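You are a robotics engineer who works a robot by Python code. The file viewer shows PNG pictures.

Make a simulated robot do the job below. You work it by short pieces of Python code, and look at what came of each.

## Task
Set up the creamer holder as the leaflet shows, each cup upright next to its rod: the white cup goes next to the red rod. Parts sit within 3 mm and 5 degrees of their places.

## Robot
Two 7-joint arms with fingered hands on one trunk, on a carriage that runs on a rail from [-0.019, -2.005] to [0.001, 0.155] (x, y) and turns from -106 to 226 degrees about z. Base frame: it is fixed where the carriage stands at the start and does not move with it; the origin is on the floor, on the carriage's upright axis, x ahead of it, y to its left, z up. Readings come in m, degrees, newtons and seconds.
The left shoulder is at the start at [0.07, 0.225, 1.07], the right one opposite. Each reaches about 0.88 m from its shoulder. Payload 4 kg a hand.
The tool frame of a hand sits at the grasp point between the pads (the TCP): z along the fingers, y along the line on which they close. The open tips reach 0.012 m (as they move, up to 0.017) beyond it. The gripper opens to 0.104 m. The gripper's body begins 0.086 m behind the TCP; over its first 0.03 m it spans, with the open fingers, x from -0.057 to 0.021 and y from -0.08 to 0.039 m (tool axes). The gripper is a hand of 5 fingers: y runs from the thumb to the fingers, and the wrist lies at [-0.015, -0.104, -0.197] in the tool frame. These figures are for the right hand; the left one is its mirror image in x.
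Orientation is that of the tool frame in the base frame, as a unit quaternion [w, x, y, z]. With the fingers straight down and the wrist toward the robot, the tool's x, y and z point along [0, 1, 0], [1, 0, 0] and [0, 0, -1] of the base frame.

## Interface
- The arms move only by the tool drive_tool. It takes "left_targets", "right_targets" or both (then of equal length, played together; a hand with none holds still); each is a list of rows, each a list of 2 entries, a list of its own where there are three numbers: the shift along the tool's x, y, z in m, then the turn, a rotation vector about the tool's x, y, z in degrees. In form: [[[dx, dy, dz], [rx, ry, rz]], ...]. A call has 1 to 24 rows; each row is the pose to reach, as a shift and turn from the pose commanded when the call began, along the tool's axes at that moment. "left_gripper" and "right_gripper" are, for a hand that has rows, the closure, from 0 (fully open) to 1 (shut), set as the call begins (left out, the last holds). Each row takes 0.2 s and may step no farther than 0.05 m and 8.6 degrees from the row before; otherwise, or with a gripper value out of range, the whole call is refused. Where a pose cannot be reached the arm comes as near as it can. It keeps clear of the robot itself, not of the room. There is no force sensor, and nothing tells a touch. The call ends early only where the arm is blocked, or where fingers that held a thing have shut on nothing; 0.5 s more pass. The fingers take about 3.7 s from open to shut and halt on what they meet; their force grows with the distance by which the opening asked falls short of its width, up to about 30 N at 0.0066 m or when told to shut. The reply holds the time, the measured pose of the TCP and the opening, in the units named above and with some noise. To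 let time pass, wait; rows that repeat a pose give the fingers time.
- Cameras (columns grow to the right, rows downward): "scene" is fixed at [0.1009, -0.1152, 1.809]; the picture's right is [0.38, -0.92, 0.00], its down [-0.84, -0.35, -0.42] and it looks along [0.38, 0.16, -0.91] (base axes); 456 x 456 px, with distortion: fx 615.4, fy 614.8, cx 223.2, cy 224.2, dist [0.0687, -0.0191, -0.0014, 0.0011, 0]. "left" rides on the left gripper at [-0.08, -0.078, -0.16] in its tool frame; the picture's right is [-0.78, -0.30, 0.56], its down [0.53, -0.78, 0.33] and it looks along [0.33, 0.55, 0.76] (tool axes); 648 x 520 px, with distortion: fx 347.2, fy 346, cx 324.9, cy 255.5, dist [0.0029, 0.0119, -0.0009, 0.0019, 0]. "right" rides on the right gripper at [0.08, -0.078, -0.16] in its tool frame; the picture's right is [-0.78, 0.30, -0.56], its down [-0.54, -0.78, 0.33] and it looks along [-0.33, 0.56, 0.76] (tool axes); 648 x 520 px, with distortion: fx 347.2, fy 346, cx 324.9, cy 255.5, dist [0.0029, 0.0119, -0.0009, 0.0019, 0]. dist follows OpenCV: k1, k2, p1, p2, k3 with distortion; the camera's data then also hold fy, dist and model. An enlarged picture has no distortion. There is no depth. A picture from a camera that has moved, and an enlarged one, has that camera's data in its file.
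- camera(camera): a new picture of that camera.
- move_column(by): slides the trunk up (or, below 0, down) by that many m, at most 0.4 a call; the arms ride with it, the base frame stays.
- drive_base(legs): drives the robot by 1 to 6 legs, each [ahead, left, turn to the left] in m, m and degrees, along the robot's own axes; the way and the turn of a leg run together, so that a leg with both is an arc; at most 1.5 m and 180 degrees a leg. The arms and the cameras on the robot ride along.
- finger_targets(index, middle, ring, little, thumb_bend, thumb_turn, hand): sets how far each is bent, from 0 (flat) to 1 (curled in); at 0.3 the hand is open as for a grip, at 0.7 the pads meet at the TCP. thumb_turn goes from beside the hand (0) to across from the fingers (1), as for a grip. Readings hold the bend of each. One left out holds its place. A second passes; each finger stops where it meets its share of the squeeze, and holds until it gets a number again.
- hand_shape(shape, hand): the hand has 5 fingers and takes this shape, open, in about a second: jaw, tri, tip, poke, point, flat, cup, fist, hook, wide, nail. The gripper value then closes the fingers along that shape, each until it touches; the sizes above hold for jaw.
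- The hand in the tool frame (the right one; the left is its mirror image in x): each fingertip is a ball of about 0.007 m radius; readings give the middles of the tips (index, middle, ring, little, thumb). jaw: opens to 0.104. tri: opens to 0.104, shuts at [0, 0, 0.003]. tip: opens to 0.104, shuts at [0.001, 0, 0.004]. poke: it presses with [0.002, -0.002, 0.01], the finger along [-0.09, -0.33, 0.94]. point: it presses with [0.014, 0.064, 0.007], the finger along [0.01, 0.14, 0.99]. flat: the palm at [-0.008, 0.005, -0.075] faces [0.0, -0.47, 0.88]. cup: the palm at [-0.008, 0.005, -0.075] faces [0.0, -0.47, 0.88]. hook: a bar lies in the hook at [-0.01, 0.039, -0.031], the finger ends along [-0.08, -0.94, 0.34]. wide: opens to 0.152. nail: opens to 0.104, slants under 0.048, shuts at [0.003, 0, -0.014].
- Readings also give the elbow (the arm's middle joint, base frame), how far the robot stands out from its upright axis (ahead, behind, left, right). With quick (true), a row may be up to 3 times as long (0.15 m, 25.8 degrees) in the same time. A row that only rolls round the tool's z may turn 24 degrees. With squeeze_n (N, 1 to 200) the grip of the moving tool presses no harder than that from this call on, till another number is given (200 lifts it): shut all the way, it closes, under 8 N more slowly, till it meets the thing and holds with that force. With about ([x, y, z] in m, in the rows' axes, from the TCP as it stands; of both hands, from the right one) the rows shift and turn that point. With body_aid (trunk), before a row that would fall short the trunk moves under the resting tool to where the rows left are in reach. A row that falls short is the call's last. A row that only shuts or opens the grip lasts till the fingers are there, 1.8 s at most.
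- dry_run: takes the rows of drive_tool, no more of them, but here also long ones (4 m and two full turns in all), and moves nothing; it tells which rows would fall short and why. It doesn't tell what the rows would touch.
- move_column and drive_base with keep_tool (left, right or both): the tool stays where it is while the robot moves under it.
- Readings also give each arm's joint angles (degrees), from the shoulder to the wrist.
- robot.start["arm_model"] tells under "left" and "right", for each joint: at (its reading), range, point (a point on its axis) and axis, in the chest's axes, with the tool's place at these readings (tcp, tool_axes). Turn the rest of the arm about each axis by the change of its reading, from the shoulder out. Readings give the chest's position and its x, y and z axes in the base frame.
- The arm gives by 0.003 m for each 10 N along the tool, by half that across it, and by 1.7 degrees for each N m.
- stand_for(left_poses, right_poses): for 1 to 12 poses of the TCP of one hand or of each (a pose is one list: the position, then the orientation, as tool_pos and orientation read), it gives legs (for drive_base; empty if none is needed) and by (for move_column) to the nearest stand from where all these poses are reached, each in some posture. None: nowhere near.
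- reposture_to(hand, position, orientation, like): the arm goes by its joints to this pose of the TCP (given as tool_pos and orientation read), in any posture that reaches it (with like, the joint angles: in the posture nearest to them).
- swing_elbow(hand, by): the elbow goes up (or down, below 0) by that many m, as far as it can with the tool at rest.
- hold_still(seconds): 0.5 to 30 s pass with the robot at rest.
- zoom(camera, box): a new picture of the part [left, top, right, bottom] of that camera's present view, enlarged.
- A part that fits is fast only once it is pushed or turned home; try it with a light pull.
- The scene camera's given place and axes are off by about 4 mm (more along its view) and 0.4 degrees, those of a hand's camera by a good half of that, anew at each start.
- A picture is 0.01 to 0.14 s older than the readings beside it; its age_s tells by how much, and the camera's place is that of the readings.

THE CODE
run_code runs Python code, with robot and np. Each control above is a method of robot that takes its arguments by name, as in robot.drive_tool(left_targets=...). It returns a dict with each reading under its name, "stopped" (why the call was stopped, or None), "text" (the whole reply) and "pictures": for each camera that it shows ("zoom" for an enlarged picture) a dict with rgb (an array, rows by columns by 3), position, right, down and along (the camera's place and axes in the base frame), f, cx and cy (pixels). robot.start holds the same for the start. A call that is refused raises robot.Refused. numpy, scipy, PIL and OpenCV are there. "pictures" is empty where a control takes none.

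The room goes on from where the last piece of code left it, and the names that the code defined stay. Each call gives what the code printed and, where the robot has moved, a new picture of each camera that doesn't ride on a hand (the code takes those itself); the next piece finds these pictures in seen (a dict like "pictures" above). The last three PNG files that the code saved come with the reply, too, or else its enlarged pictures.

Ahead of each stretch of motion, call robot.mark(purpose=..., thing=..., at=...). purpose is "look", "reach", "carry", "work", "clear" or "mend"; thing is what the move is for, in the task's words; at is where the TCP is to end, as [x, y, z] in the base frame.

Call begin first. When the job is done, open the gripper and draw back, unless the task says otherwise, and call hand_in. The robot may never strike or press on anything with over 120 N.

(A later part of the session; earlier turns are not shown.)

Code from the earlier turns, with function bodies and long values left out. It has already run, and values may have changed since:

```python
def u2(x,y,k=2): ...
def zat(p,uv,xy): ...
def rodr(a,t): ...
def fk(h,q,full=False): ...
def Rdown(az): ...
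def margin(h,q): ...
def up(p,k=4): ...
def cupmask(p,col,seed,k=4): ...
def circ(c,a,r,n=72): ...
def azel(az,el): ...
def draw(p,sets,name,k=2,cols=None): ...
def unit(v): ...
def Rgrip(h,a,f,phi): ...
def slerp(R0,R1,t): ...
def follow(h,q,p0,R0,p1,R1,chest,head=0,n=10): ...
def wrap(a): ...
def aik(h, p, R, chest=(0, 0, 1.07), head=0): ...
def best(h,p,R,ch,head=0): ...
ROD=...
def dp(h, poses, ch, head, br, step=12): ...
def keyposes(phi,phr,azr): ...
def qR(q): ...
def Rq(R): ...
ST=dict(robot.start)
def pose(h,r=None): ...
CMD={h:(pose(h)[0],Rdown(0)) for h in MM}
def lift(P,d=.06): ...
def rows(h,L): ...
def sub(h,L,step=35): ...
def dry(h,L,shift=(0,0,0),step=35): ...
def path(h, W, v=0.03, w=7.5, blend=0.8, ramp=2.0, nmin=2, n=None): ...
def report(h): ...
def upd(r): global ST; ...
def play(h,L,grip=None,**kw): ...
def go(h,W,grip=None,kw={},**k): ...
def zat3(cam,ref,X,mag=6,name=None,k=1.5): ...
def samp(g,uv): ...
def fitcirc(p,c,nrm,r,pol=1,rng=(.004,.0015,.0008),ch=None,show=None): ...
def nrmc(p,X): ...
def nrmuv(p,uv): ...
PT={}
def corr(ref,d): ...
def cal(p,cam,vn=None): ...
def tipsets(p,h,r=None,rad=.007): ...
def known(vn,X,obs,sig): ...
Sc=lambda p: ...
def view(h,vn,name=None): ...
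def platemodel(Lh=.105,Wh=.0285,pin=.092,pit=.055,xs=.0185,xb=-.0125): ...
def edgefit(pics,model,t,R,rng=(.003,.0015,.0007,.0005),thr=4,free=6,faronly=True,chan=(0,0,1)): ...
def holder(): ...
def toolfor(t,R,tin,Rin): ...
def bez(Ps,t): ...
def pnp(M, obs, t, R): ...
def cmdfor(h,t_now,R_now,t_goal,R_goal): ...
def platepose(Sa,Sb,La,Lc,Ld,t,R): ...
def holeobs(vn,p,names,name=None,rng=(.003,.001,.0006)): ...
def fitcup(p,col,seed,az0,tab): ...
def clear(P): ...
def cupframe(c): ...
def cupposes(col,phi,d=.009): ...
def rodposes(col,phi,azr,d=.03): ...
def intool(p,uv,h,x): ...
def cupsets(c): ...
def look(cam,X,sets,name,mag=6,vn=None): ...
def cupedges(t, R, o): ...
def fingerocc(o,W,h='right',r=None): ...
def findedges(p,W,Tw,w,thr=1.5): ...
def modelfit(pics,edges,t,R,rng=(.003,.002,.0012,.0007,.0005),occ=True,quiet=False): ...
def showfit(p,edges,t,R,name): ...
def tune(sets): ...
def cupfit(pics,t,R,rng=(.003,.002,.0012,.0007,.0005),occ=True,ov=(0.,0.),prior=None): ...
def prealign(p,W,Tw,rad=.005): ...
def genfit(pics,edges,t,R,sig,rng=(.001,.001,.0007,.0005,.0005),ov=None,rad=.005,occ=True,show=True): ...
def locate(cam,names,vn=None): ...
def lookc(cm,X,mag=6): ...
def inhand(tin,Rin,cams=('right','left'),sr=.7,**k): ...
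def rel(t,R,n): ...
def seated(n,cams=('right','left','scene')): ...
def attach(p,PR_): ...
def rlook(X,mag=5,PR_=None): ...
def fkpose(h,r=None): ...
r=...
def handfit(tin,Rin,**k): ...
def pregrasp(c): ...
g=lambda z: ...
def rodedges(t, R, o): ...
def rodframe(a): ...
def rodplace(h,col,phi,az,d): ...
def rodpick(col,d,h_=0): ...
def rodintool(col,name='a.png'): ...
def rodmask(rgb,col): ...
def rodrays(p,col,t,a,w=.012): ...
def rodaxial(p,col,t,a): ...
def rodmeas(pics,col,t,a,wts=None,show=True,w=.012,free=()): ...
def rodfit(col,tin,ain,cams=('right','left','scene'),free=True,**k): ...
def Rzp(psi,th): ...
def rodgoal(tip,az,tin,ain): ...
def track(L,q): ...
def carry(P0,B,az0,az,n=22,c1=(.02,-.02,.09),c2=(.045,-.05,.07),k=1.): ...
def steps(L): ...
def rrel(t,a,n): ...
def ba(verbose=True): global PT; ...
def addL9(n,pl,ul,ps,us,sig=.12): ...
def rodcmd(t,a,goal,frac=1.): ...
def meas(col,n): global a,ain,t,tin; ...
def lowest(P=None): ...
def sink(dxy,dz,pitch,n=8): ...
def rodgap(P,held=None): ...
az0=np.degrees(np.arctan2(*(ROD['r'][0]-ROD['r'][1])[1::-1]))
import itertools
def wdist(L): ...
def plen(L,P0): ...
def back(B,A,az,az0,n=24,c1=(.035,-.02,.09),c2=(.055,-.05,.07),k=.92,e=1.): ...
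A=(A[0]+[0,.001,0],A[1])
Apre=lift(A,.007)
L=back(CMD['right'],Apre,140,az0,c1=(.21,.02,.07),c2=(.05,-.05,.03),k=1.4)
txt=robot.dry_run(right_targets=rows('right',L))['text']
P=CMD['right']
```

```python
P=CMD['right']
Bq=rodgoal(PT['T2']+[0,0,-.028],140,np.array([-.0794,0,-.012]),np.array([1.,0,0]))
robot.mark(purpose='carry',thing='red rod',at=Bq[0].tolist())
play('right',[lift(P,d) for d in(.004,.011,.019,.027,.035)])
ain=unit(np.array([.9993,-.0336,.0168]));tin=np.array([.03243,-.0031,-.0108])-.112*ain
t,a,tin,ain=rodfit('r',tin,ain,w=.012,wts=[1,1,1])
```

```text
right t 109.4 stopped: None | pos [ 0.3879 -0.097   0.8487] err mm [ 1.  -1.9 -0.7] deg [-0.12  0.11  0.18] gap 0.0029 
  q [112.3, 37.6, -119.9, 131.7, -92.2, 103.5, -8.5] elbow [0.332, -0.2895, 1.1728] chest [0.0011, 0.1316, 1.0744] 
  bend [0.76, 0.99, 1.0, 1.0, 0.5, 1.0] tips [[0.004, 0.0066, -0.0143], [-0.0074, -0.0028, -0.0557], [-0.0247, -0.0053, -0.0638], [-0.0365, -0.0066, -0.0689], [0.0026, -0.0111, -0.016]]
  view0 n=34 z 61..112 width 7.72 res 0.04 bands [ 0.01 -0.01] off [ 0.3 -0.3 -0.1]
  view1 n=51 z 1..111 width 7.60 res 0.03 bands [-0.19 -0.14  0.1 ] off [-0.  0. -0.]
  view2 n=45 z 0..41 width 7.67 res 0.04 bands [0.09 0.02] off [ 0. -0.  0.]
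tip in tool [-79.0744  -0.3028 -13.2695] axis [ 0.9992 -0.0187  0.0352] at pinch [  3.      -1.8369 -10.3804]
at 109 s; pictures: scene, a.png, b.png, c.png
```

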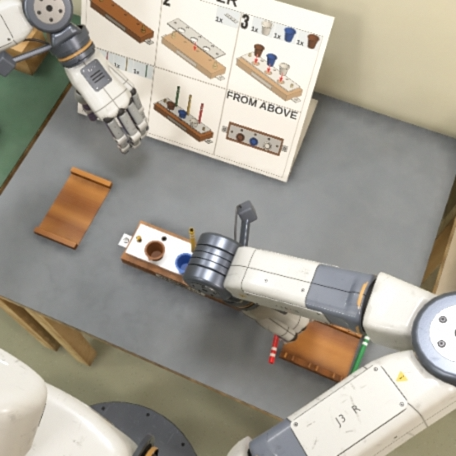

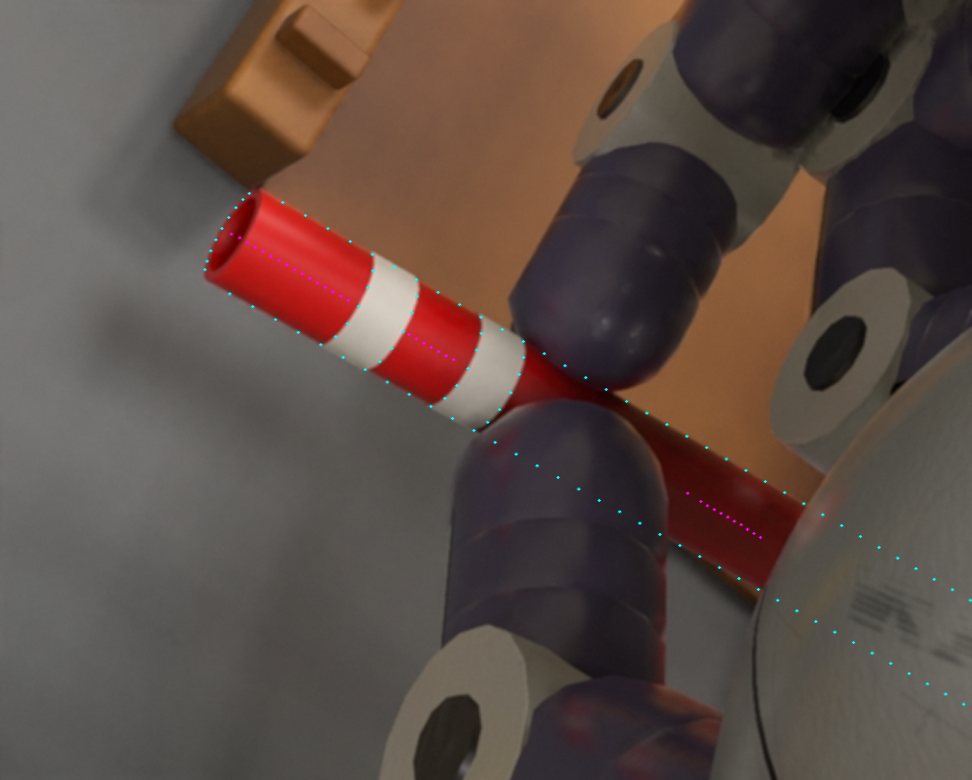

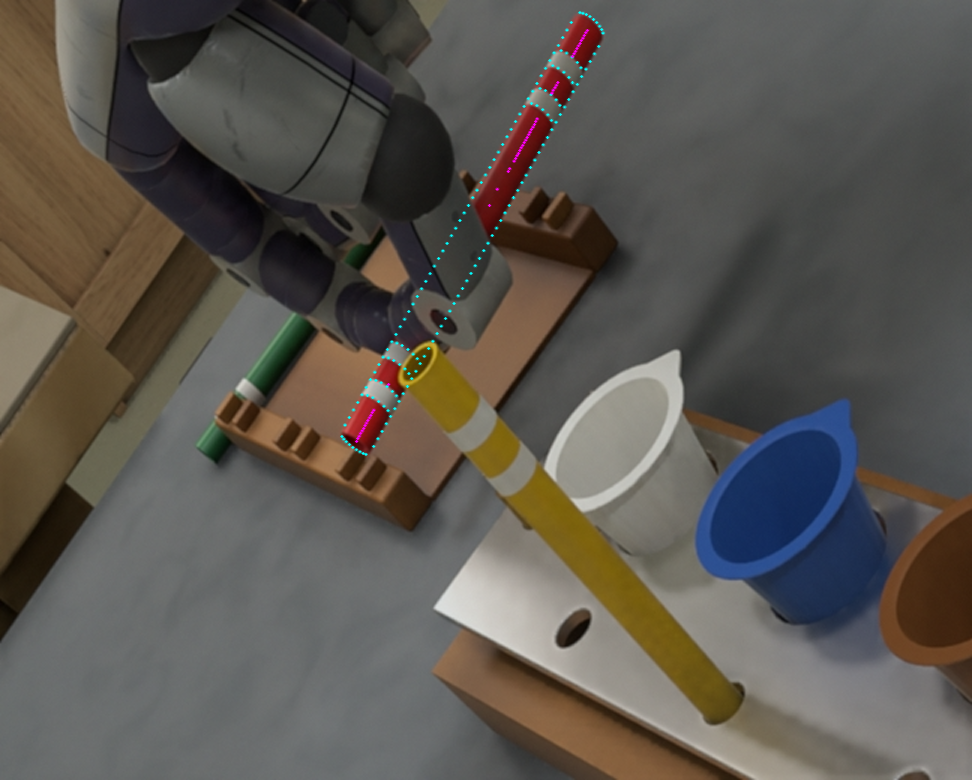

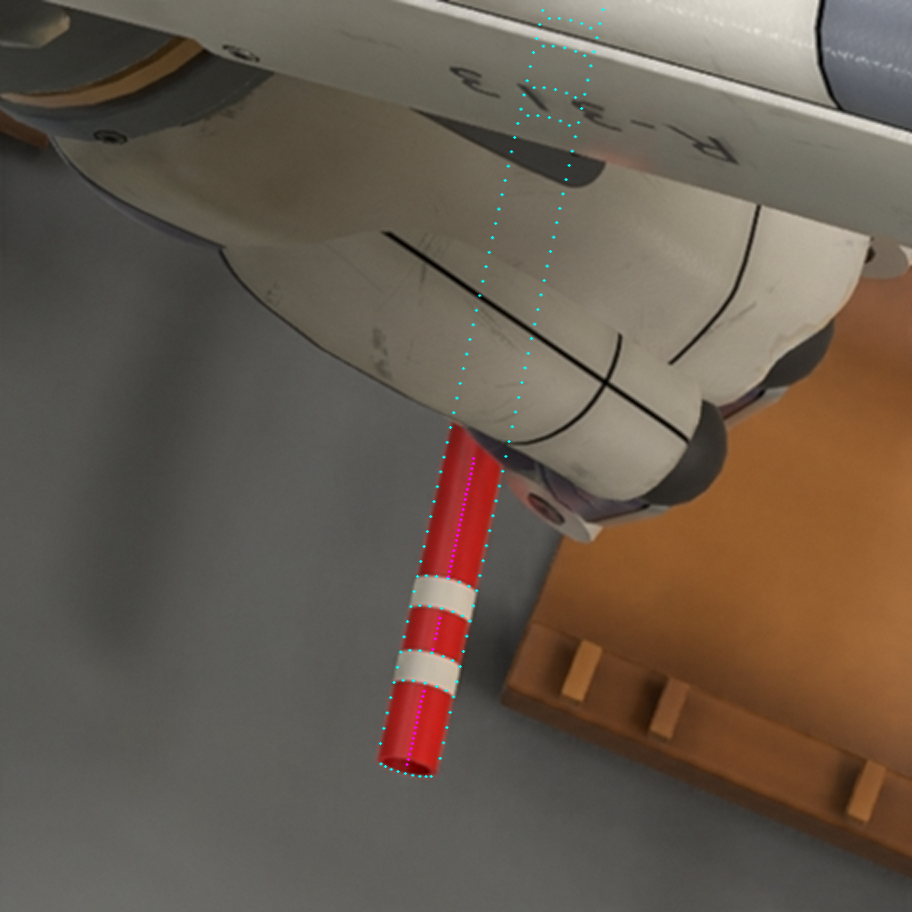

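```python
print({k:np.round(v,4) for k,v in PT.items()})
B=rodgoal(PT['T2']+[0,0,.008],140,tin,ain)
res=[]
for x1,x2,k in itertools.product(np.arange(.04,.2,.01),np.arange(.02,.16,.01),(1,1.2,1.4)):
    L=carry(CMD['right'],B,az0,140,24,k=k,c1=(x1,.02,.05),c2=(x2,-.035,.02))
    if wdist(L)>.277 and steps(L)[0]<8.55:res.append((plen(L,CMD['right']),x1,x2,k,wdist(L),steps(L)[0]))
res.sort();print(np.array(res[:5]))
_,x1,x2,k,*_=res[0]
L=carry(CMD['right'],B,az0,140,24,k=k,c1=(x1,.02,.05),c2=(x2,-.035,.02))
T=track(L,np.array(ST['right_joint angles']))
for P,q in zip(L,T):c=clear(P);print(P[0].round(3),(P[0]+P[1]@tin).round(3),rodgap(P,(tin,ain)),min(v[0] for v in c.values()),min(v[1] for v in c.values()),q)
print(robot.dry_run(right_targets=rows('right',L))['text'])
```

```text
{'b0': array([0.4365, 0.1361, 0.8424]), 'b1': array([0.436 , 0.0811, 0.8424]), 'bBL': array([0.456 , 0.1907, 0.8425]), 'bBR': array([ 0.4538, -0.0289,  0.8424]), 'bFL': array([0.3802, 0.1914, 0.8423]), 'bFR': array([ 0.3782, -0.0281,  0.8426]), 'brim': array([ 0.5887, -0.1314,  0.8385]), 'c0': array([0.4052, 0.1359, 0.8545]), 'c1': array([0.4046, 0.081 , 0.8544]), 'c2': array([0.4041, 0.0261, 0.8544]), 'gA': array([ 0.4257, -0.2338,  0.8239]), 'p0': array([0.5135, 0.2651, 0.8341]), 'p1': array([0.5027, 0.225 , 0.8319]), 'p2': array([0.5331, 0.2315, 0.8317]), 'p3': array([0.5143, 0.1713, 0.8287]), 'p4': array([0.5446, 0.1779, 0.8285]), 'p5': array([0.5259, 0.1176, 0.8255]), 'p6': array([0.5562, 0.1242, 0.8254]), 'p7': array([0.5522, 0.0855, 0.8233]), 'pBR': array([0.5827, 0.0798, 0.823 ]), 'pinL': array([0.418 , 0.1731, 0.8656]), 'pinR': array([ 0.4161, -0.0106,  0.8655]), 'qBL': array([0.4457, 0.1855, 0.8781]), 'qBR': array([ 0.4428, -0.0217,  0.8828]), 'qFL': array([0.3878, 0.1863, 0.8759]), 'qc0':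 array([0.4042, 0.1374, 0.8781]), 'qpl': array([0.4166, 0.1742, 0.8778]), 'qs0': array([0.4351, 0.137 , 0.8792]), 'rA': array([ 0.4196, -0.0916,  0.8244]), 'rk1': array([ 0.4187, -0.2231,  0.8314]), 'rk2': array([ 0.4091, -0.2232,  0.8313]), 's0': array([0.4361, 0.1356, 0.8545]), 's1': array([0.4355, 0.0807, 0.8544]), 's2': array([0.435 , 0.0258, 0.8544]), 't_dip': array([0.456 , 0.0976, 0.958 ]), 't_mid': array([0.4589, 0.0642, 0.9468]), 't_top': array([0.4333, 0.0827, 0.9753]), 'wrim': array([ 0.5149, -0.1339,  0.8368]), 'T0': array([0.4364, 0.136 , 0.8544]), 'T1': array([0.4359, 0.0811, 0.8544]), 'T2': array([0.4353, 0.0261, 0.8544])}
[[0.2566 0.12   0.11   1.4    0.2798 8.3489]
 [0.2567 0.13   0.1    1.4    0.2797 8.3489]
 [0.2567 0.11   0.12   1.4    0.2794 8.3489]
 [0.2571 0.14   0.09   1.4    0.2795 8.3489]
 [0.2571 0.1    0.13   1.4    0.279  8.3489]]
[ 0.406 -0.091  0.858] [ 0.328 -0.108  0.87 ] {'y': 107, 'y_rod': 155} 217 55 [ 114.   38. -119.  131.  -95.  103.  -14.    5.    0.   33.  -29.  118.]
[ 0.423 -0.086  0.866] [ 0.347 -0.11   0.876] {'y': 104, 'y_rod': 148} 217 62 [ 115.   38. -119.  130.  -98.  102.  -19.    5.    0.   33.  -29.  118.]
[ 0.438 -0.081  0.875] [ 0.365 -0.112  0.882] {'y': 102, 'y_rod': 142} 207 70 [ 116.   39. -119.  131. -102.  100.  -24.    5.    0.   32.  -29.  119.]
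[ 0.451 -0.074  0.884] [ 0.381 -0.113  0.887] {'y': 102, 'y_rod': 136} 199 77 [ 117.   40. -119.  131. -106.   97.  -29.    5.    0.   32.  -30.  119.]
[ 0.463 -0.067  0.892] [ 0.396 -0.113  0.891] {'y': 103, 'y_rod': 131} 192 84 [ 118.   42. -119.  133. -111.   94.  -33.    4.    0.   31.  -31.  119.]
[ 0.472 -0.06   0.9  ] [ 0.411 -0.112  0.894] {'y': 102, 'y_rod': 125} 186 90 [ 119.   45. -118.  134. -115.   90.  -38.    5.    0.   30.  -32.  119.]
[ 0.479 -0.053  0.908] [ 0.424 -0.111  0.897] {'y': 99, 'y_rod': 119} 182 95 [ 119.   48. -118.  135. -120.   84.  -42.    5.    0.   28.  -34.  118.]
[ 0.484 -0.045  0.915] [ 0.437 -0.108  0.899] {'y': 98, 'y_rod': 112} 179 99 [ 119.   52. -118.  137. -124.   78.  -47.    6.    0.   27.  -35.  118.]
[ 0.487 -0.037  0.922] [ 0.448 -0.104  0.9  ] {'y': 97, 'y_rod': 105} 176 101 [ 119.   57. -118.  137. -127.   70.  -52.    8.    0.   25.  -37.  116.]
[ 0.489 -0.029  0.928] [ 0.458 -0.098  0.9  ] {'y': 96, 'y_rod': 99} 175 103 [ 119.   62. -118.  137. -129.   62.  -58.    9.    0.   23.  -38.  115.]
[ 0.488 -0.022  0.934] [ 0.467 -0.091  0.9  ] {'y': 93, 'y_rod': 94} 173 104 [ 118.   66. -118.  136. -128.   52.  -64.   10.    0.   21.  -40.  114.]
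[ 0.487 -0.014  0.939] [ 0.474 -0.082  0.898] {'y': 89, 'y_rod': 89} 171 104 [ 117.   69. -119.  135. -125.   41.  -72.   11.    0.   20.  -40.  113.]
[ 0.484 -0.007  0.944] [ 0.479 -0.072  0.897] {'y': 85, 'y_rod': 84} 167 104 [ 117.   71. -121.  132. -118.   30.  -83.   11.    0.   19.  -41.  112.]
[ 0.479 -0.001  0.947] [ 0.482 -0.061  0.895] {'y': 81, 'y_rod': 81} 164 102 [ 118.   72. -124.  129. -101.   21. -101.   18.    0.   18.  -41.  112.]
[0.474 0.006 0.95 ] [ 0.482 -0.049  0.892] {'y': 78, 'y_rod': 78} 162 100 [ 112.   72. -120.  125.  -70.   17. -134.   33.    0.   19.  -41.  111.]
[0.468 0.011 0.952] [ 0.481 -0.037  0.89 ] {'y': 74, 'y_rod': 75} 162 97 [  98.   72. -107.  121.  -45.   22. -160.   26.    0.   19.  -41.  109.]
[0.462 0.017 0.954] [ 0.477 -0.024  0.887] {'y': 71, 'y_rod': 72} 159 94 [  83.   71.  -91.  116.  -34.   29. -171.   16.    6.   20.  -41.  106.]
[0.455 0.021 0.954] [ 0.471 -0.012  0.883] {'y': 62, 'y_rod': 67} 154 90 [  61.   67.  -67.  112.  -36.   40. -171.   24.    6.   21.  -40.  101.]
[0.449 0.025 0.954] [ 0.464 -0.001  0.88 ] {'y': 54, 'y_rod': 62} 151 85 [  49.   61.  -54.  108.  -36.   49. -171.   14.    3.   21.  -38.   97.]
[0.442 0.028 0.953] [0.456 0.009 0.877] {'y': 46, 'y_rod': 57} 142 80 [  44.   56.  -47.  103.  -36.   57. -171.    8.    1.   22.  -37.   94.]
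[0.437 0.031 0.951] [0.448 0.018 0.873] {'y': 39, 'y_rod': 52} 120 67 [  41.   51.  -45.   99.  -34.   64. -171.    7.    1.   23.  -35.   92.]
[0.432 0.033 0.949] [0.439 0.025 0.869] {'y': 33, 'y_rod': 48} 100 48 [  41.   47.  -45.   95.  -32.   70. -171.    6.    0.   24.  -33.   90.]
[0.429 0.034 0.946] [0.436 0.026 0.866] {'y': 30, 'y_rod': 47} 101 45 [  40.   47.  -44.   96.  -33.   70. -171.    1.    0.   24.  -33.   90.]
[0.428 0.034 0.942] [0.435 0.026 0.862] {'y': 28, 'y_rod': 47} 100 41 [  39.   47.  -43.   96.  -33.   70. -171.    1.    0.   23.  -33.   89.]
every row is in reach
right fingertips at the last pose, as now bent (base frame): [[0.445, 0.03, 0.944], [0.47, -0.004, 0.931], [0.474, -0.011, 0.914], [0.476, -0.016, 0.902], [0.435, 0.015, 0.944]]
at 109 s; pictures: scene
```

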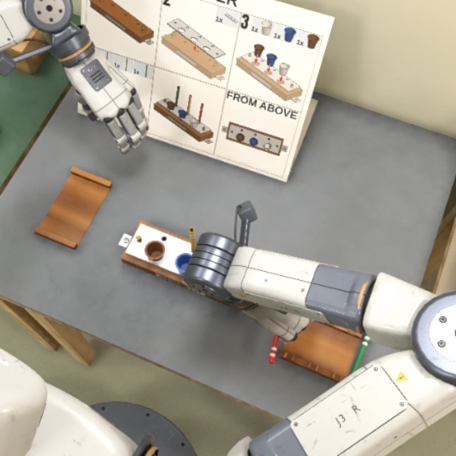

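```python
q_=np.array(ST['right_joint angles']);p_,R_,Pj,Aj=fk('right',q_,True)
W_t=R_.T@(Pj[5]-p_);A7=R_.T@Aj[6];Lf=np.linalg.norm(Pj[5]-Pj[3]);Lu=np.linalg.norm(Pj[3]-Pj[1]);print(W_t,A7,Lf,Lu)
SH=Pj[1]+ST['chest position']
def cross(L,P0=None):
    E=np.array([p+R@(W_t-Lf*A7) for p,R in L]);d=np.linalg.norm(E-SH,axis=1)-Lu;out=[]
    for i in np.where(d[:-1]*d[1:]<0)[0]:out.append((int(i),(E[i]+(E[i+1]-E[i])*d[i]/(d[i]-d[i+1])).round(3)))
    return out
for k in(.7,.8,.92,1,1.1,1.2,1.4):
    res=[]
    for x1,x2 in itertools.product(np.arange(.06,.2,.02),np.arange(.04,.18,.01)):
        L=carry(CMD['right'],B,az0,140,24,k=k,c1=(x1,.02,.05),c2=(x2,-.035,.02))
        if wdist(L)>.277:res.append((plen(L,CMD['right']),x1,x2))
    pl,x1,x2=min(res);L=carry(CMD['right'],B,az0,140,24,k=k,c1=(x1,.02,.05),c2=(x2,-.035,.02));T=track(L,q_)
    print(k,round(pl,3),round(x1,2),round(x2,2),np.round(steps(L),3),cross(L),T[:,7].max(),T[-1],'tipz',min((p+R@tin)[2] for p,R in L[:-3]).round(3))
```

```text
[-0.0149 -0.1044 -0.1973] [0.0001 0.6018 0.7987] 0.3205803066822873 0.34061914900119267
0.7 0.311 0.2 0.13 [10.374  0.032] [(1, array([0.199, 0.132, 1.296])), (12, array([ 0.192, -0.407,  1.129]))] 11.0 [ 102.   47. -135.   96. -154.  -67.  -39.    0.    0.   31.  -33.  111.] tipz 0.858
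0.8 0.296 0.2 0.1 [8.238 0.032] [(2, array([0.202, 0.122, 1.303])), (12, array([ 0.189, -0.404,  1.146]))] 13.0 [ 106.   44. -142.   96. -149.  -69.  -43.    1.    0.   32.  -32.  113.] tipz 0.862
0.92 0.286 0.2 0.08 [7.972 0.032] [(3, array([0.203, 0.112, 1.312])), (12, array([ 0.189, -0.399,  1.166]))] 31.0 [ 104.   46. -138.   96. -152.  -68.  -41.    1.    0.   31.  -33.  112.] tipz 0.865
1 0.279 0.18 0.09 [8.033 0.029] [(3, array([0.201, 0.107, 1.317])), (12, array([ 0.192, -0.394,  1.179]))] 47.0 [ 103.   47. -136.   96. -153.  -67.  -39.    1.    0.   31.  -33.  111.] tipz 0.866
1.1 0.273 0.16 0.1 [8.113 0.027] [(3, array([0.197, 0.102, 1.323])), (12, array([ 0.194, -0.387,  1.194]))] 43.0 [  39.   47.  -43.   96.  -33.   70. -171.    1.    0.   23.  -33.   89.] tipz 0.868
1.2 0.267 0.14 0.11 [8.191 0.024] [(4, array([0.193, 0.098, 1.328])), (12, array([ 0.197, -0.38 ,  1.207]))] 41.0 [  39.   47.  -43.   96.  -33.   70. -171.    1.    0.   23.  -33.   89.] tipz 0.869
1.4 0.257 0.12 0.11 [8.349 0.021] [(4, array([0.188, 0.089, 1.337])), (12, array([ 0.199, -0.367,  1.231]))] 33.0 [  39.   47.  -43.   96.  -33.   70. -171.    1.    0.   23.  -33.   89.] tipz 0.87
at 109 s; pictures: none, as the robot has not moved
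```

```python
Ly=carry(lift(rodpick('y',.024),.035),rodgoal(PT['T1']+[0,0,.010],140,np.array([-.0846,-.003,-.012]),np.array([1.,0,0])),9.5,140,24,k=.92,c1=(.035,-.02,.09),c2=(.055,-.05,.07));print('yellow',cross(Ly),wdist(Ly))
def carry2(P0,B,az0,az,c1,c2,b,n=24,e=1.,up=.025):
    D0=Rzp(az0,90).T@P0[1];D1=Rzp(az,0).T@B[1];L=[]
    for u in np.arange(1,n+1)/n:
        s_=min(1,u*n/(n-1.5));s_=.75*s_+.25*(3*s_**2-2*s_**3)
        L.append((bez([P0[0],P0[0]+[.015,0,.03],P0[0]+c1,B[0]+c2,B[0]+[0,0,up],B[0]],u**e),Rzp(az0+(az-az0)*s_,90*(1-s_-b*np.sin(np.pi*s_)))@slerp(D0,D1,s_)))
    return L
CAND={}
for b in(.10,.13,.16,.19):
    res=[]
    for x1,x2 in itertools.product(np.arange(.12,.34,.02),np.arange(.04,.2,.02)):
        L=carry2(CMD['right'],B,az0,140,(x1,.03,.07),(x2,-.035,.02),b)
        if wdist(L)>.277:res.append((plen(L,CMD['right']),x1,x2))
    pl,x1,x2=min(res);L=carry2(CMD['right'],B,az0,140,(x1,.03,.07),(x2,-.035,.02),b);T=track(L,q_);CAND[b]=L
    print(b,round(pl,3),round(x1,2),round(x2,2),np.round(steps(L),3),cross(L)[-1],T[:,7].max(),T[-1],'tipz',min((p+R@tin)[2] for p,R in L[:-3]).round(3))
L=CAND[.13];T=track(L,q_)
for P,q in zip(L,T):c=clear(P);print(P[0].round(3),(P[0]+P[1]@tin).round(3),rodgap(P,(tin,ain)),min(v[0] for v in c.values()),min(v[1] for v in c.values()),q)
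r=robot.dry_run(right_targets=rows('right',L));print(r['text'],r.keys())
```

```text
yellow [(3, array([0.181, 0.096, 1.335])), (13, array([ 0.204, -0.387,  1.183]))] 0.26133173963536066
Traceback (most recent call last):
  File "code106", line 14, in <module>
    pl,x1,x2=min(res);L=carry2(CMD['right'],B,az0,140,(x1,.03,.07),(x2,-.035,.02),b);T=track(L,q_);CAND[b]=L
             ~~~^^^^^
ValueError: min() iterable argument is empty
at 109 s; pictures: none, as the robot has not moved
```

```python
def carry2(P0,B,az0,az,c1,c2,b,n=24,up=.025):
    D0=Rzp(az0,90).T@P0[1];D1=Rzp(az,0).T@B[1];L=[]
    w=np.ones(n);w[:3]=[.4,.7,.9];U=np.cumsum(w)/w.sum()
    for u in U:
        s_=min(1,u*n/(n-1.3));s_=.9*s_+.1*(3*s_**2-2*s_**3)
        L.append((bez([P0[0],P0[0]+c1,B[0]+c2,B[0]+[0,0,up],B[0]],u),Rzp(az0+(az-az0)*s_,90*(1-s_-b*np.sin(np.pi*s_)**2))@slerp(D0,D1,s_)))
    return L
CAND={}
for b in(.06,.08,.10,.12):
    res=[]
    for x1,x2 in itertools.product(np.arange(.10,.24,.02),np.arange(.04,.2,.01)):
        L=carry2(CMD['right'],B,az0,140,(x1,.02,.06),(x2,-.035,.02),b)
        if wdist(L)>.272:res.append((plen(L,CMD['right'])+.05*x1,x1,x2))
    pl,x1,x2=min(res);L=carry2(CMD['right'],B,az0,140,(x1,.02,.06),(x2,-.035,.02),b);T=track(L,q_);CAND[b]=L
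    print(b,round(pl,3),round(x1,2),round(x2,2),np.round(steps(L),3),cross(L)[-1],T[:,7].max(),T[-1],'tipz',min((p+R@tin)[2] for p,R in L[:-3]).round(3))
L=CAND[.08];T=track(L,q_)
for P,q in zip(L,T):c=clear(P);print(P[0].round(3),(P[0]+P[1]@tin).round(3),rodgap(P,(tin,ain)),min(v[0] for v in c.values()),min(v[1] for v in c.values()),q)
r=robot.dry_run(right_targets=rows('right',L));print(r['text'],r.keys())
```

```text
0.06 0.291 0.16 0.12 [8.059 0.023] (13, array([ 0.19 , -0.402,  1.154])) 18.0 [ 106.   45. -141.   96. -150.  -69.  -42.    1.    0.   32.  -32.  113.] tipz 0.865
0.08 0.296 0.16 0.13 [8.205 0.023] (13, array([ 0.19 , -0.404,  1.145])) 13.0 [ 106.   44. -142.   96. -149.  -69.  -43.    1.    0.   32.  -32.  113.] tipz 0.865
0.1 0.298 0.18 0.11 [8.376 0.024] (13, array([ 0.185, -0.408,  1.134])) 12.0 [ 106.   44. -142.   96. -149.  -69.  -43.    1.    0.   32.  -32.  113.] tipz 0.865
0.12 0.301 0.2 0.09 [8.55  0.025] (13, array([ 0.18 , -0.412,  1.123])) 11.0 [ 104.   46. -139.   96. -151.  -68.  -41.    1.    0.   31.  -33.  112.] tipz 0.865
[ 0.398 -0.094  0.854] [ 0.319 -0.106  0.865] {'y': 111, 'y_rod': 159} 220 50 [ 113.   38. -120.  132.  -94.  103.  -10.    2.    0.   33.  -29.  117.]
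[ 0.415 -0.091  0.861] [ 0.338 -0.109  0.868] {'y': 108, 'y_rod': 154} 222 56 [ 114.   38. -120.  132.  -98.  102.  -13.    4.    0.   33.  -29.  118.]
[ 0.436 -0.086  0.87 ] [ 0.36  -0.111  0.871] {'y': 106, 'y_rod': 149} 209 63 [ 115.   39. -120.  132. -104.  100.  -17.    5.    0.   32.  -30.  118.]
[ 0.455 -0.08   0.88 ] [ 0.382 -0.113  0.875] {'y': 107, 'y_rod': 145} 196 70 [ 117.   41. -120.  133. -110.   97.  -21.    6.    0.   31.  -30.  118.]
[ 0.472 -0.073  0.889] [ 0.403 -0.113  0.877] {'y': 110, 'y_rod': 142} 186 76 [ 117.   44. -120.  135. -117.   93.  -25.    7.    0.   30.  -32.  118.]
[ 0.485 -0.066  0.898] [ 0.422 -0.112  0.879] {'y': 110, 'y_rod': 139} 177 80 [ 118.   48. -121.  136. -124.   87.  -28.    7.    0.   29.  -33.  118.]
[ 0.495 -0.058  0.906] [ 0.439 -0.109  0.88 ] {'y': 109, 'y_rod': 135} 170 83 [ 118.   52. -121.  137. -130.   81.  -31.    7.    0.   27.  -35.  117.]
[ 0.502 -0.05   0.914] [ 0.454 -0.105  0.881] {'y': 108, 'y_rod': 130} 164 86 [ 118.   57. -122.  138. -137.   73.  -35.    8.    0.   25.  -37.  116.]
[ 0.507 -0.042  0.922] [ 0.466 -0.099  0.882] {'y': 107, 'y_rod': 125} 161 88 [ 117.   62. -122.  138. -141.   64.  -38.    9.    0.   23.  -38.  114.]
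[ 0.509 -0.034  0.928] [ 0.477 -0.092  0.882] {'y': 106, 'y_rod': 120} 158 89 [ 116.   66. -122.  138. -145.   53.  -42.   10.    0.   21.  -40.  113.]
[ 0.508 -0.026  0.934] [ 0.485 -0.083  0.883] {'y': 104, 'y_rod': 115} 155 90 [ 115.   70. -122.  136. -147.   42.  -45.   11.    0.   20.  -41.  112.]
[ 0.506 -0.018  0.939] [ 0.49  -0.073  0.883] {'y': 99, 'y_rod': 109} 152 91 [ 114.   72. -123.  134. -146.   31.  -49.   11.    0.   19.  -41.  111.]
[ 0.502 -0.011  0.944] [ 0.492 -0.063  0.884] {'y': 94, 'y_rod': 104} 150 92 [ 115.   73. -125.  131. -143.   20.  -54.   11.    0.   18.  -41.  111.]
[ 0.496 -0.003  0.948] [ 0.493 -0.052  0.884] {'y': 89, 'y_rod': 98} 150 92 [ 119.   72. -132.  128. -137.    9.  -60.   11.    0.   18.  -41.  112.]
[0.489 0.003 0.951] [ 0.491 -0.041  0.884] {'y': 83, 'y_rod': 92} 151 91 [ 126.   68. -143.  125. -133.   -4.  -62.   13.    0.   19.  -40.  114.]
[0.481 0.01  0.953] [ 0.487 -0.031  0.884] {'y': 78, 'y_rod': 85} 153 91 [ 127.   65. -146.  121. -141.  -15.  -54.   10.    3.   21.  -40.  115.]
[0.472 0.015 0.954] [ 0.481 -0.021  0.883] {'y': 73, 'y_rod': 78} 153 89 [ 124.   62. -146.  118. -145.  -24.  -50.    9.    0.   22.  -39.  115.]
[0.463 0.02  0.955] [ 0.474 -0.011  0.882] {'y': 69, 'y_rod': 71} 152 87 [ 122.   60. -146.  114. -147.  -33.  -49.    9.    0.   23.  -38.  116.]
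[0.455 0.024 0.955] [ 0.467 -0.001  0.88 ] {'y': 60, 'y_rod': 65} 151 84 [ 119.   57. -145.  110. -147.  -41.  -47.    8.    0.   25.  -37.  115.]
[0.447 0.028 0.954] [0.459 0.007 0.877] {'y': 51, 'y_rod': 58} 150 81 [ 116.   54. -145.  107. -148.  -49.  -46.    8.    0.   27.  -36.  115.]
[0.439 0.031 0.952] [0.451 0.015 0.874] {'y': 42, 'y_rod': 53} 137 73 [ 113.   50. -144.  103. -148.  -56.  -45.    8.    0.   29.  -35.  115.]
[0.434 0.033 0.949] [0.443 0.021 0.87 ] {'y': 35, 'y_rod': 50} 116 58 [ 109.   47. -143.   99. -149.  -64.  -43.    7.    0.   30.  -33.  114.]
[0.43  0.034 0.946] [0.437 0.026 0.866] {'y': 30, 'y_rod': 47} 100 45 [ 106.   44. -142.   96. -149.  -69.  -42.    5.    0.   32.  -32.  113.]
[0.428 0.034 0.942] [0.435 0.026 0.862] {'y': 28, 'y_rod': 47} 100 41 [ 106.   44. -142.   96. -149.  -69.  -43.    1.    0.   32.  -32.  113.]
every row is in reach
right fingertips at the last pose, as now bent (base frame): [[0.445, 0.03, 0.944], [0.47, -0.004, 0.931], [0.474, -0.011, 0.914], [0.476, -0.016, 0.902], [0.435, 0.015, 0.944]] dict_keys(['stopped', 'text', 'every row is in reach', 'right fingertips at the last pose, as now bent (base frame)', 'pictures'])
at 109 s; pictures: scene
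```

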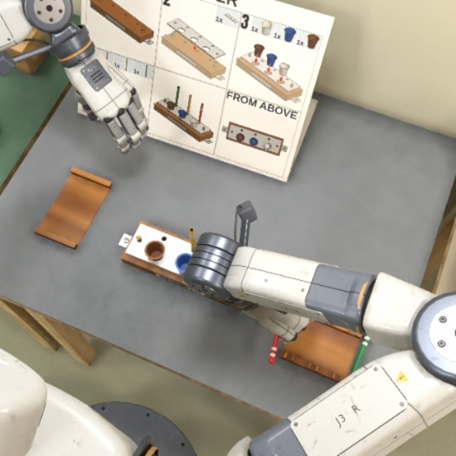

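```python
L=CAND[.10]
assert robot.dry_run(right_targets=rows('right',L))['text'].startswith('every row')
play('right',L)
meas('r','T2');print(lowest())
```

```text
right t 114.6 stopped: None | pos [0.4301 0.0316 0.9419] err mm [ 1.7 -2.6  0. ] deg [-0.22  0.09  0.39] gap 0.0027 
  q [105.0, 44.5, -140.6, 94.8, -150.3, -69.2, -41.8] elbow [0.3165, -0.3226, 1.1245] chest [0.0009, 0.1316, 1.0747] 
  bend [0.76, 1.0, 1.0, 1.0, 0.5, 1.0] tips [[0.0044, 0.0063, -0.013], [-0.0085, -0.0032, -0.0574], [-0.0247, -0.0053, -0.0638], [-0.0364, -0.0064, -0.0689], [0.0029, -0.0107, -0.0155]]
  view0 n=36 z 60..112 width 7.57 res 0.03 bands [-0.02  0.01] off [-0.1 -0.3 -0.6]
  view1 n=93 z 1..112 width 7.51 res 0.04 bands [-0.07 -0.03  0.    0.07] off [-0.  0. -0.]
  view2 n=53 z 20..116 width 7.83 res 0.04 bands [-0.04 -0.03  0.09  0.08] off [ 0. -0.  0.]
tip in tool [-79.2451   0.364  -17.9855] axis [ 0.9958 -0.0406  0.0823] at pinch [  3.      -2.9891 -11.1877]
TIP rel hole [ 4.03 -2.52  7.65] tilt deg [-2.88  0.77]
{'wrist': 49, 'palm': 57, 'little': [38.0, -90.0, 49.0]}
at 115 s; pictures: scene, a.png, b.png, c.png
```

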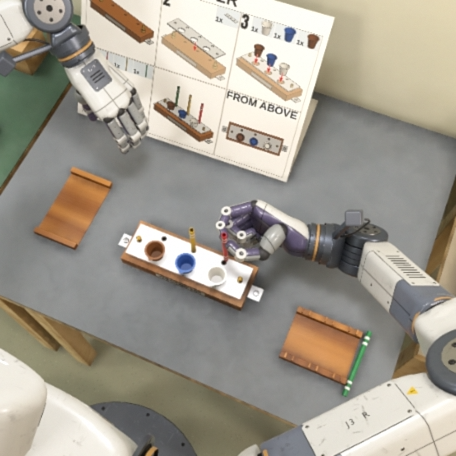

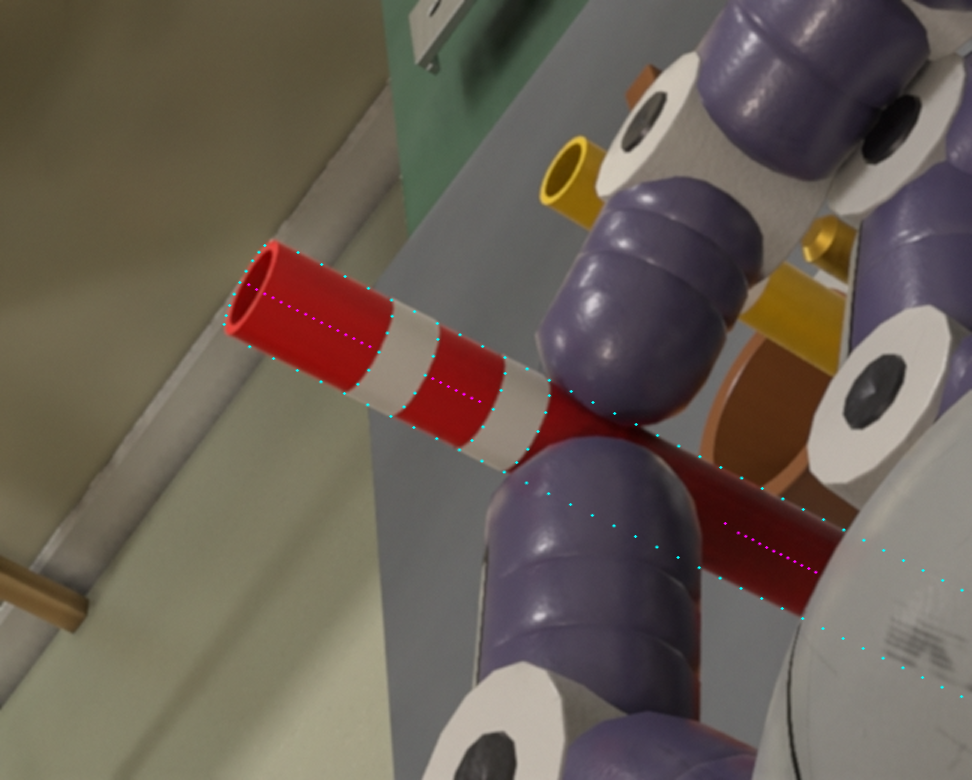

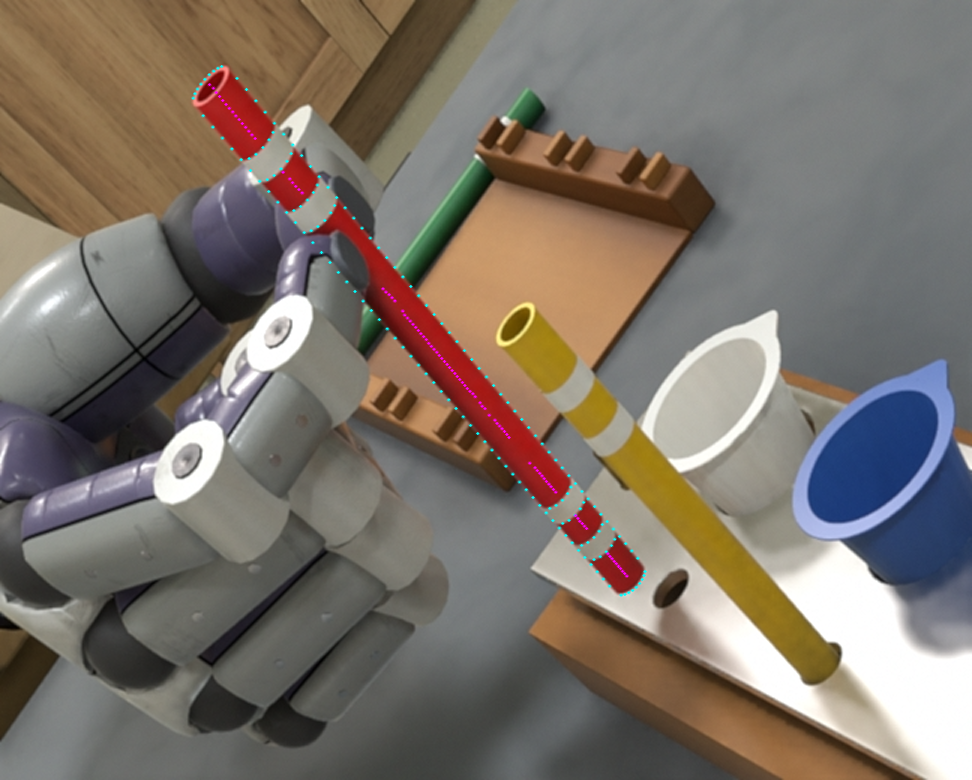

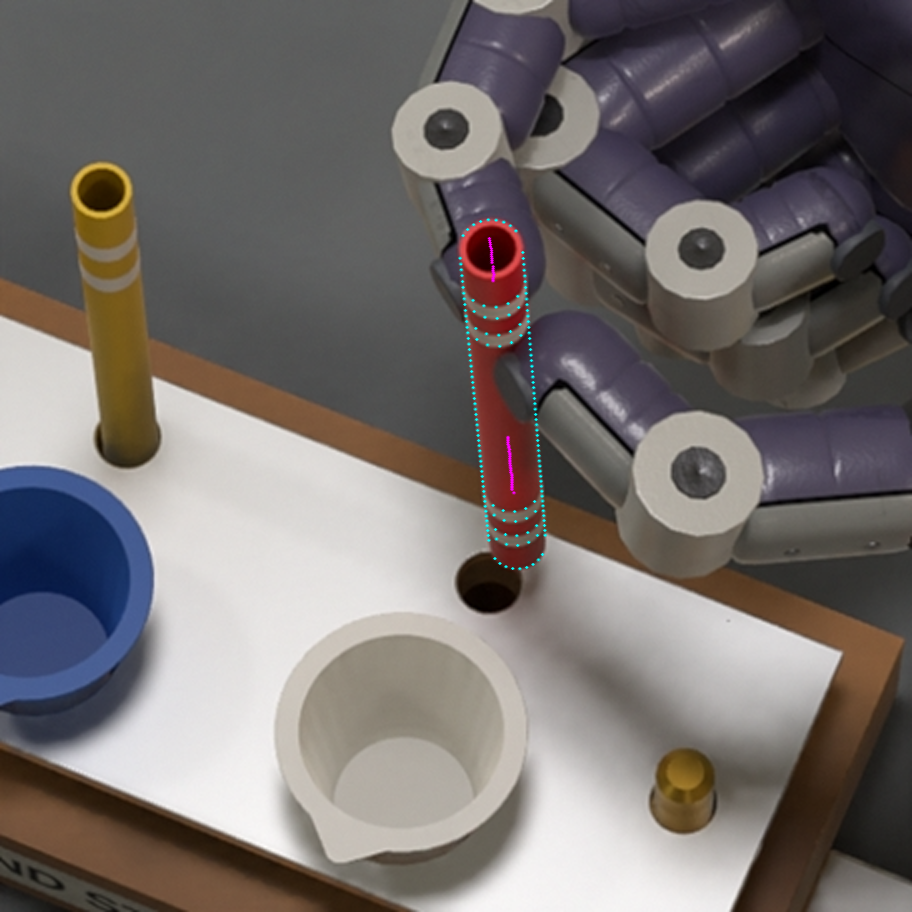

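```python
def lin(P1,n=3,hold=0):
    p,R=CMD['right'];return [(p+(P1[0]-p)*u,slerp(R,P1[1],u)) for u in np.sin(np.arange(1,n+1)/n*np.pi/2)]
play('right',lin(rodcmd(t,a,PT['T2']+[-.0002,-.0004,.002]),4))
meas('r','T2');print(lowest())
```

```text
right t 115.7 stopped: None | pos [0.4287 0.0354 0.9345] err mm [ 0.5  0.1 -2.3] deg [0.11 0.   0.43] gap 0.0027 
  q [103.0, 44.0, -140.3, 94.2, -149.1, -70.1, -41.2] elbow [0.319, -0.32, 1.1167] chest [0.0011, 0.1317, 1.0746] 
  bend [0.76, 1.0, 1.0, 1.0, 0.5, 1.0] tips [[0.0044, 0.0063, -0.013], [-0.0085, -0.0032, -0.0574], [-0.0247, -0.0053, -0.0638], [-0.0364, -0.0064, -0.0689], [0.0029, -0.0107, -0.0155]]
  view0 n=37 z 60..112 width 7.64 res 0.01 bands [ 0.01 -0.02] off [-0.2 -0.3 -0.8]
  view1 n=97 z -1..112 width 7.49 res 0.03 bands [-0.19 -0.13  0.03  0.  ] off [-0.  0. -0.]
  view2 n=55 z -1..114 width 7.73 res 0.07 bands [0.13 0.16 0.19 0.13] off [ 0. -0.  0.]
tip in tool [-79.9921   1.2297 -16.6887] axis [ 0.9957 -0.0444  0.0807] at pinch [ 3.     -2.473  -9.9608]
TIP rel hole [-0.7   1.11  1.33] tilt deg [-0.07 -0.23]
{'wrist': 36, 'palm': 45, 'little': [36.0, -87.0, 41.0]}
at 116 s; pictures: scene, a.png, b.png, c.png
```

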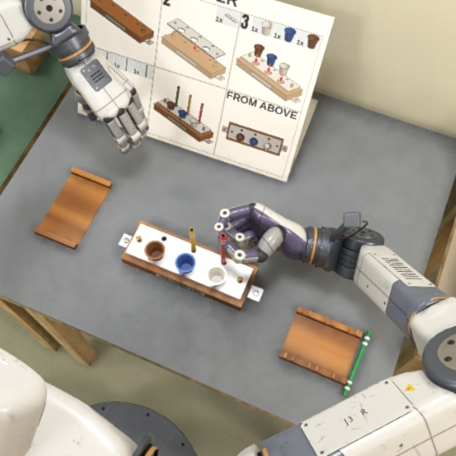

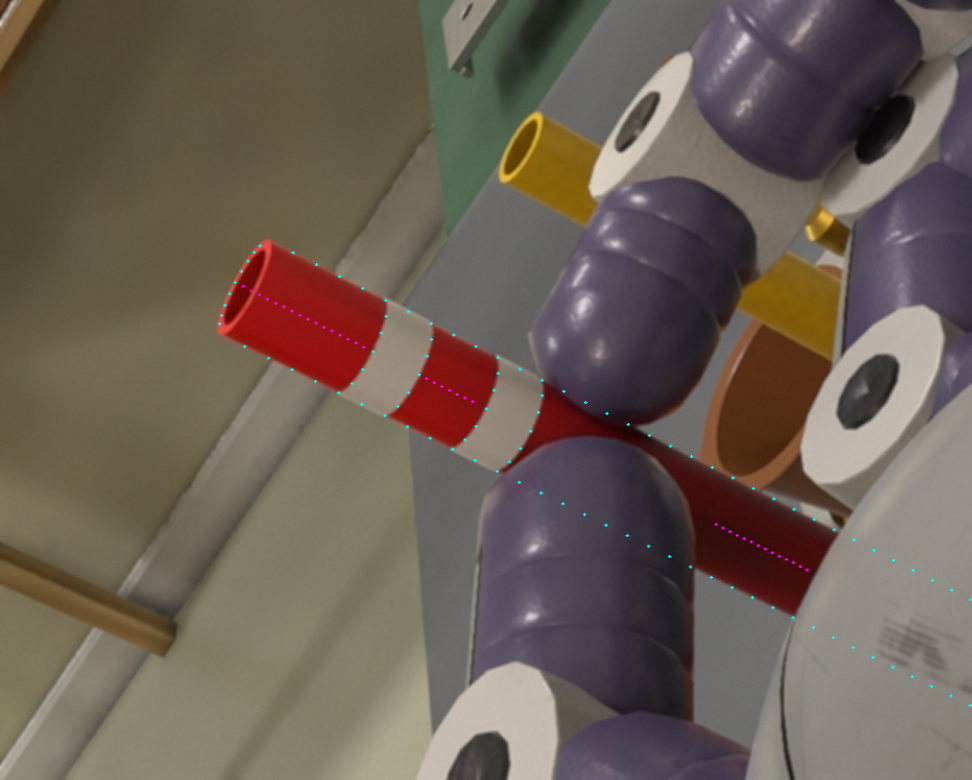

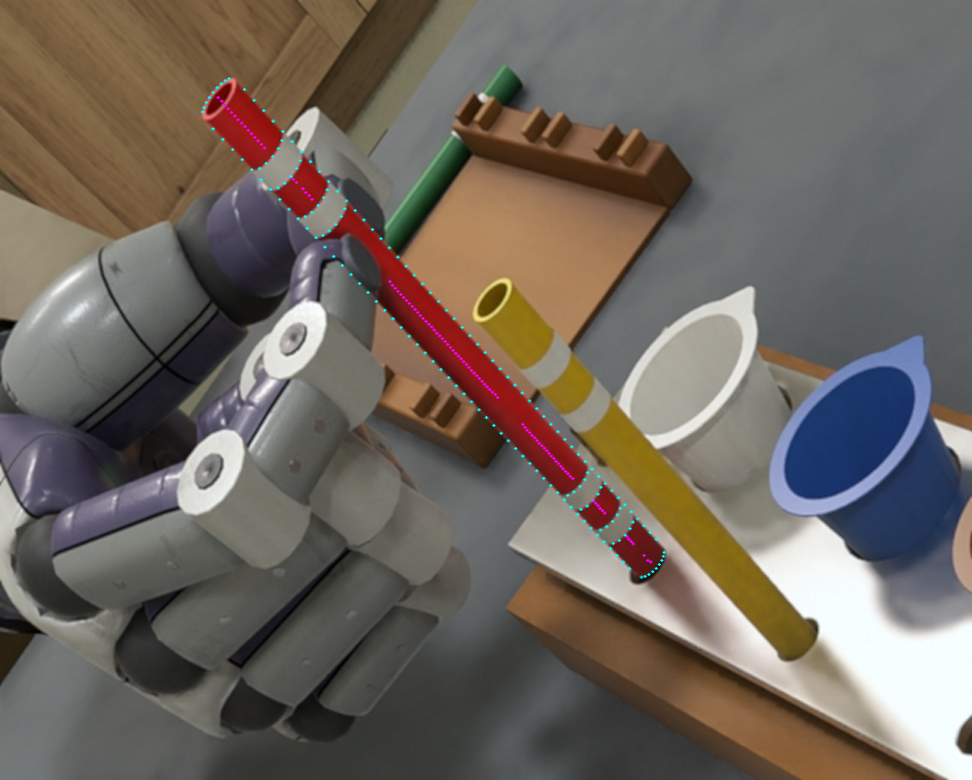

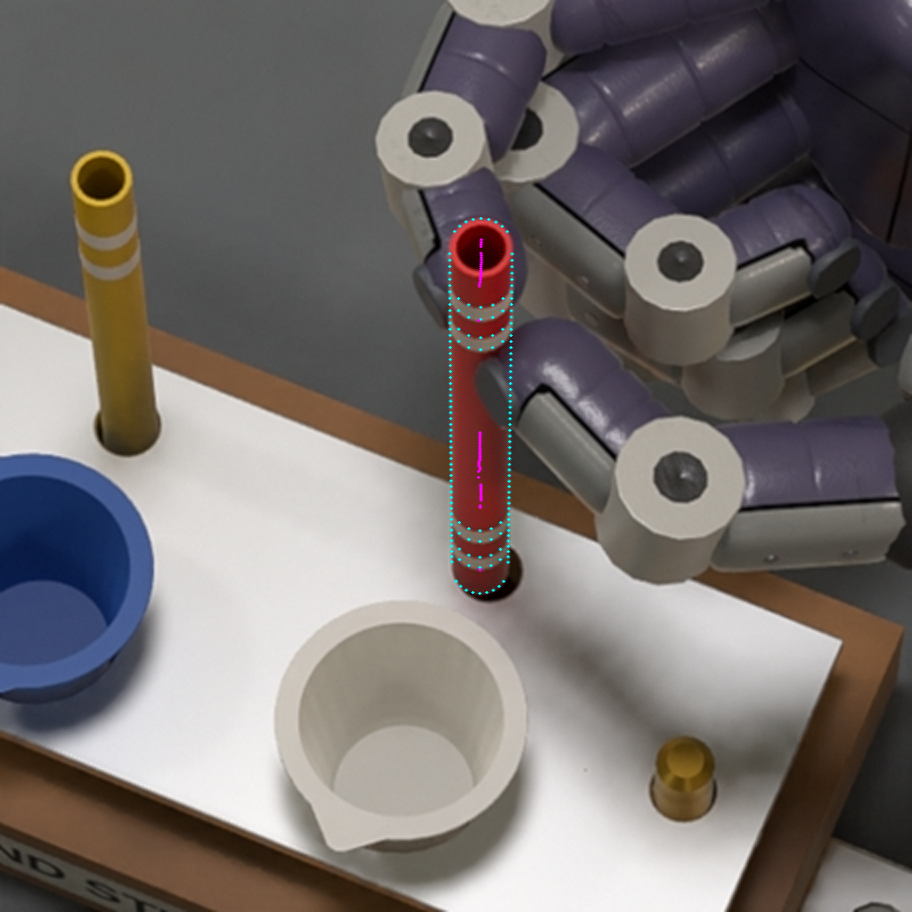

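```python
p,R=CMD['right'];d=np.array([.0005,-.0013,0])
play('right',[(p+d,R),(p+d+[0,0,-.0005],R),(p+d+[0,0,-.0015],R),(p+d+[0,0,-.003],R)])
meas('r','T2');print(lowest())
```

```text
right t 116.8 stopped: None | pos [0.43   0.0344 0.9326] err mm [ 1.3  0.4 -1.2] deg [ 0.08 -0.07  0.25] gap 0.0027 
  q [102.7, 44.0, -140.3, 93.9, -149.2, -70.3, -41.3] elbow [0.3201, -0.3232, 1.1158] chest [0.0011, 0.1318, 1.0747] 
  bend [0.76, 1.0, 1.0, 1.0, 0.5, 1.0] tips [[0.0044, 0.0063, -0.013], [-0.0085, -0.0032, -0.0574], [-0.0247, -0.0053, -0.0638], [-0.0364, -0.0064, -0.0689], [0.0029, -0.0107, -0.0155]]
  view0 n=37 z 60..112 width 7.62 res 0.01 bands [ 0.01 -0.  ] off [-0.3 -0.   0.3]
  view1 n=90 z -1..112 width 7.50 res 0.02 bands [-0.15 -0.07  0.1   0.17] off [0. 0. 0.]
  view2 n=50 z 21..115 width 7.68 res 0.08 bands [-0.03 -0.01  0.02 -0.07] off [-0.  0. -0.]
tip in tool [-78.8634   1.2945 -16.4658] axis [ 0.9957 -0.0456  0.0803] at pinch [ 3.     -2.4563 -9.8666]
TIP rel hole [-0.23 -0.02 -0.53] tilt deg [-0.1 -0.3]
{'wrist': 34, 'palm': 43, 'little': [36.0, -88.0, 39.0]}
at 117 s; pictures: scene, a.png, b.png, c.png
```

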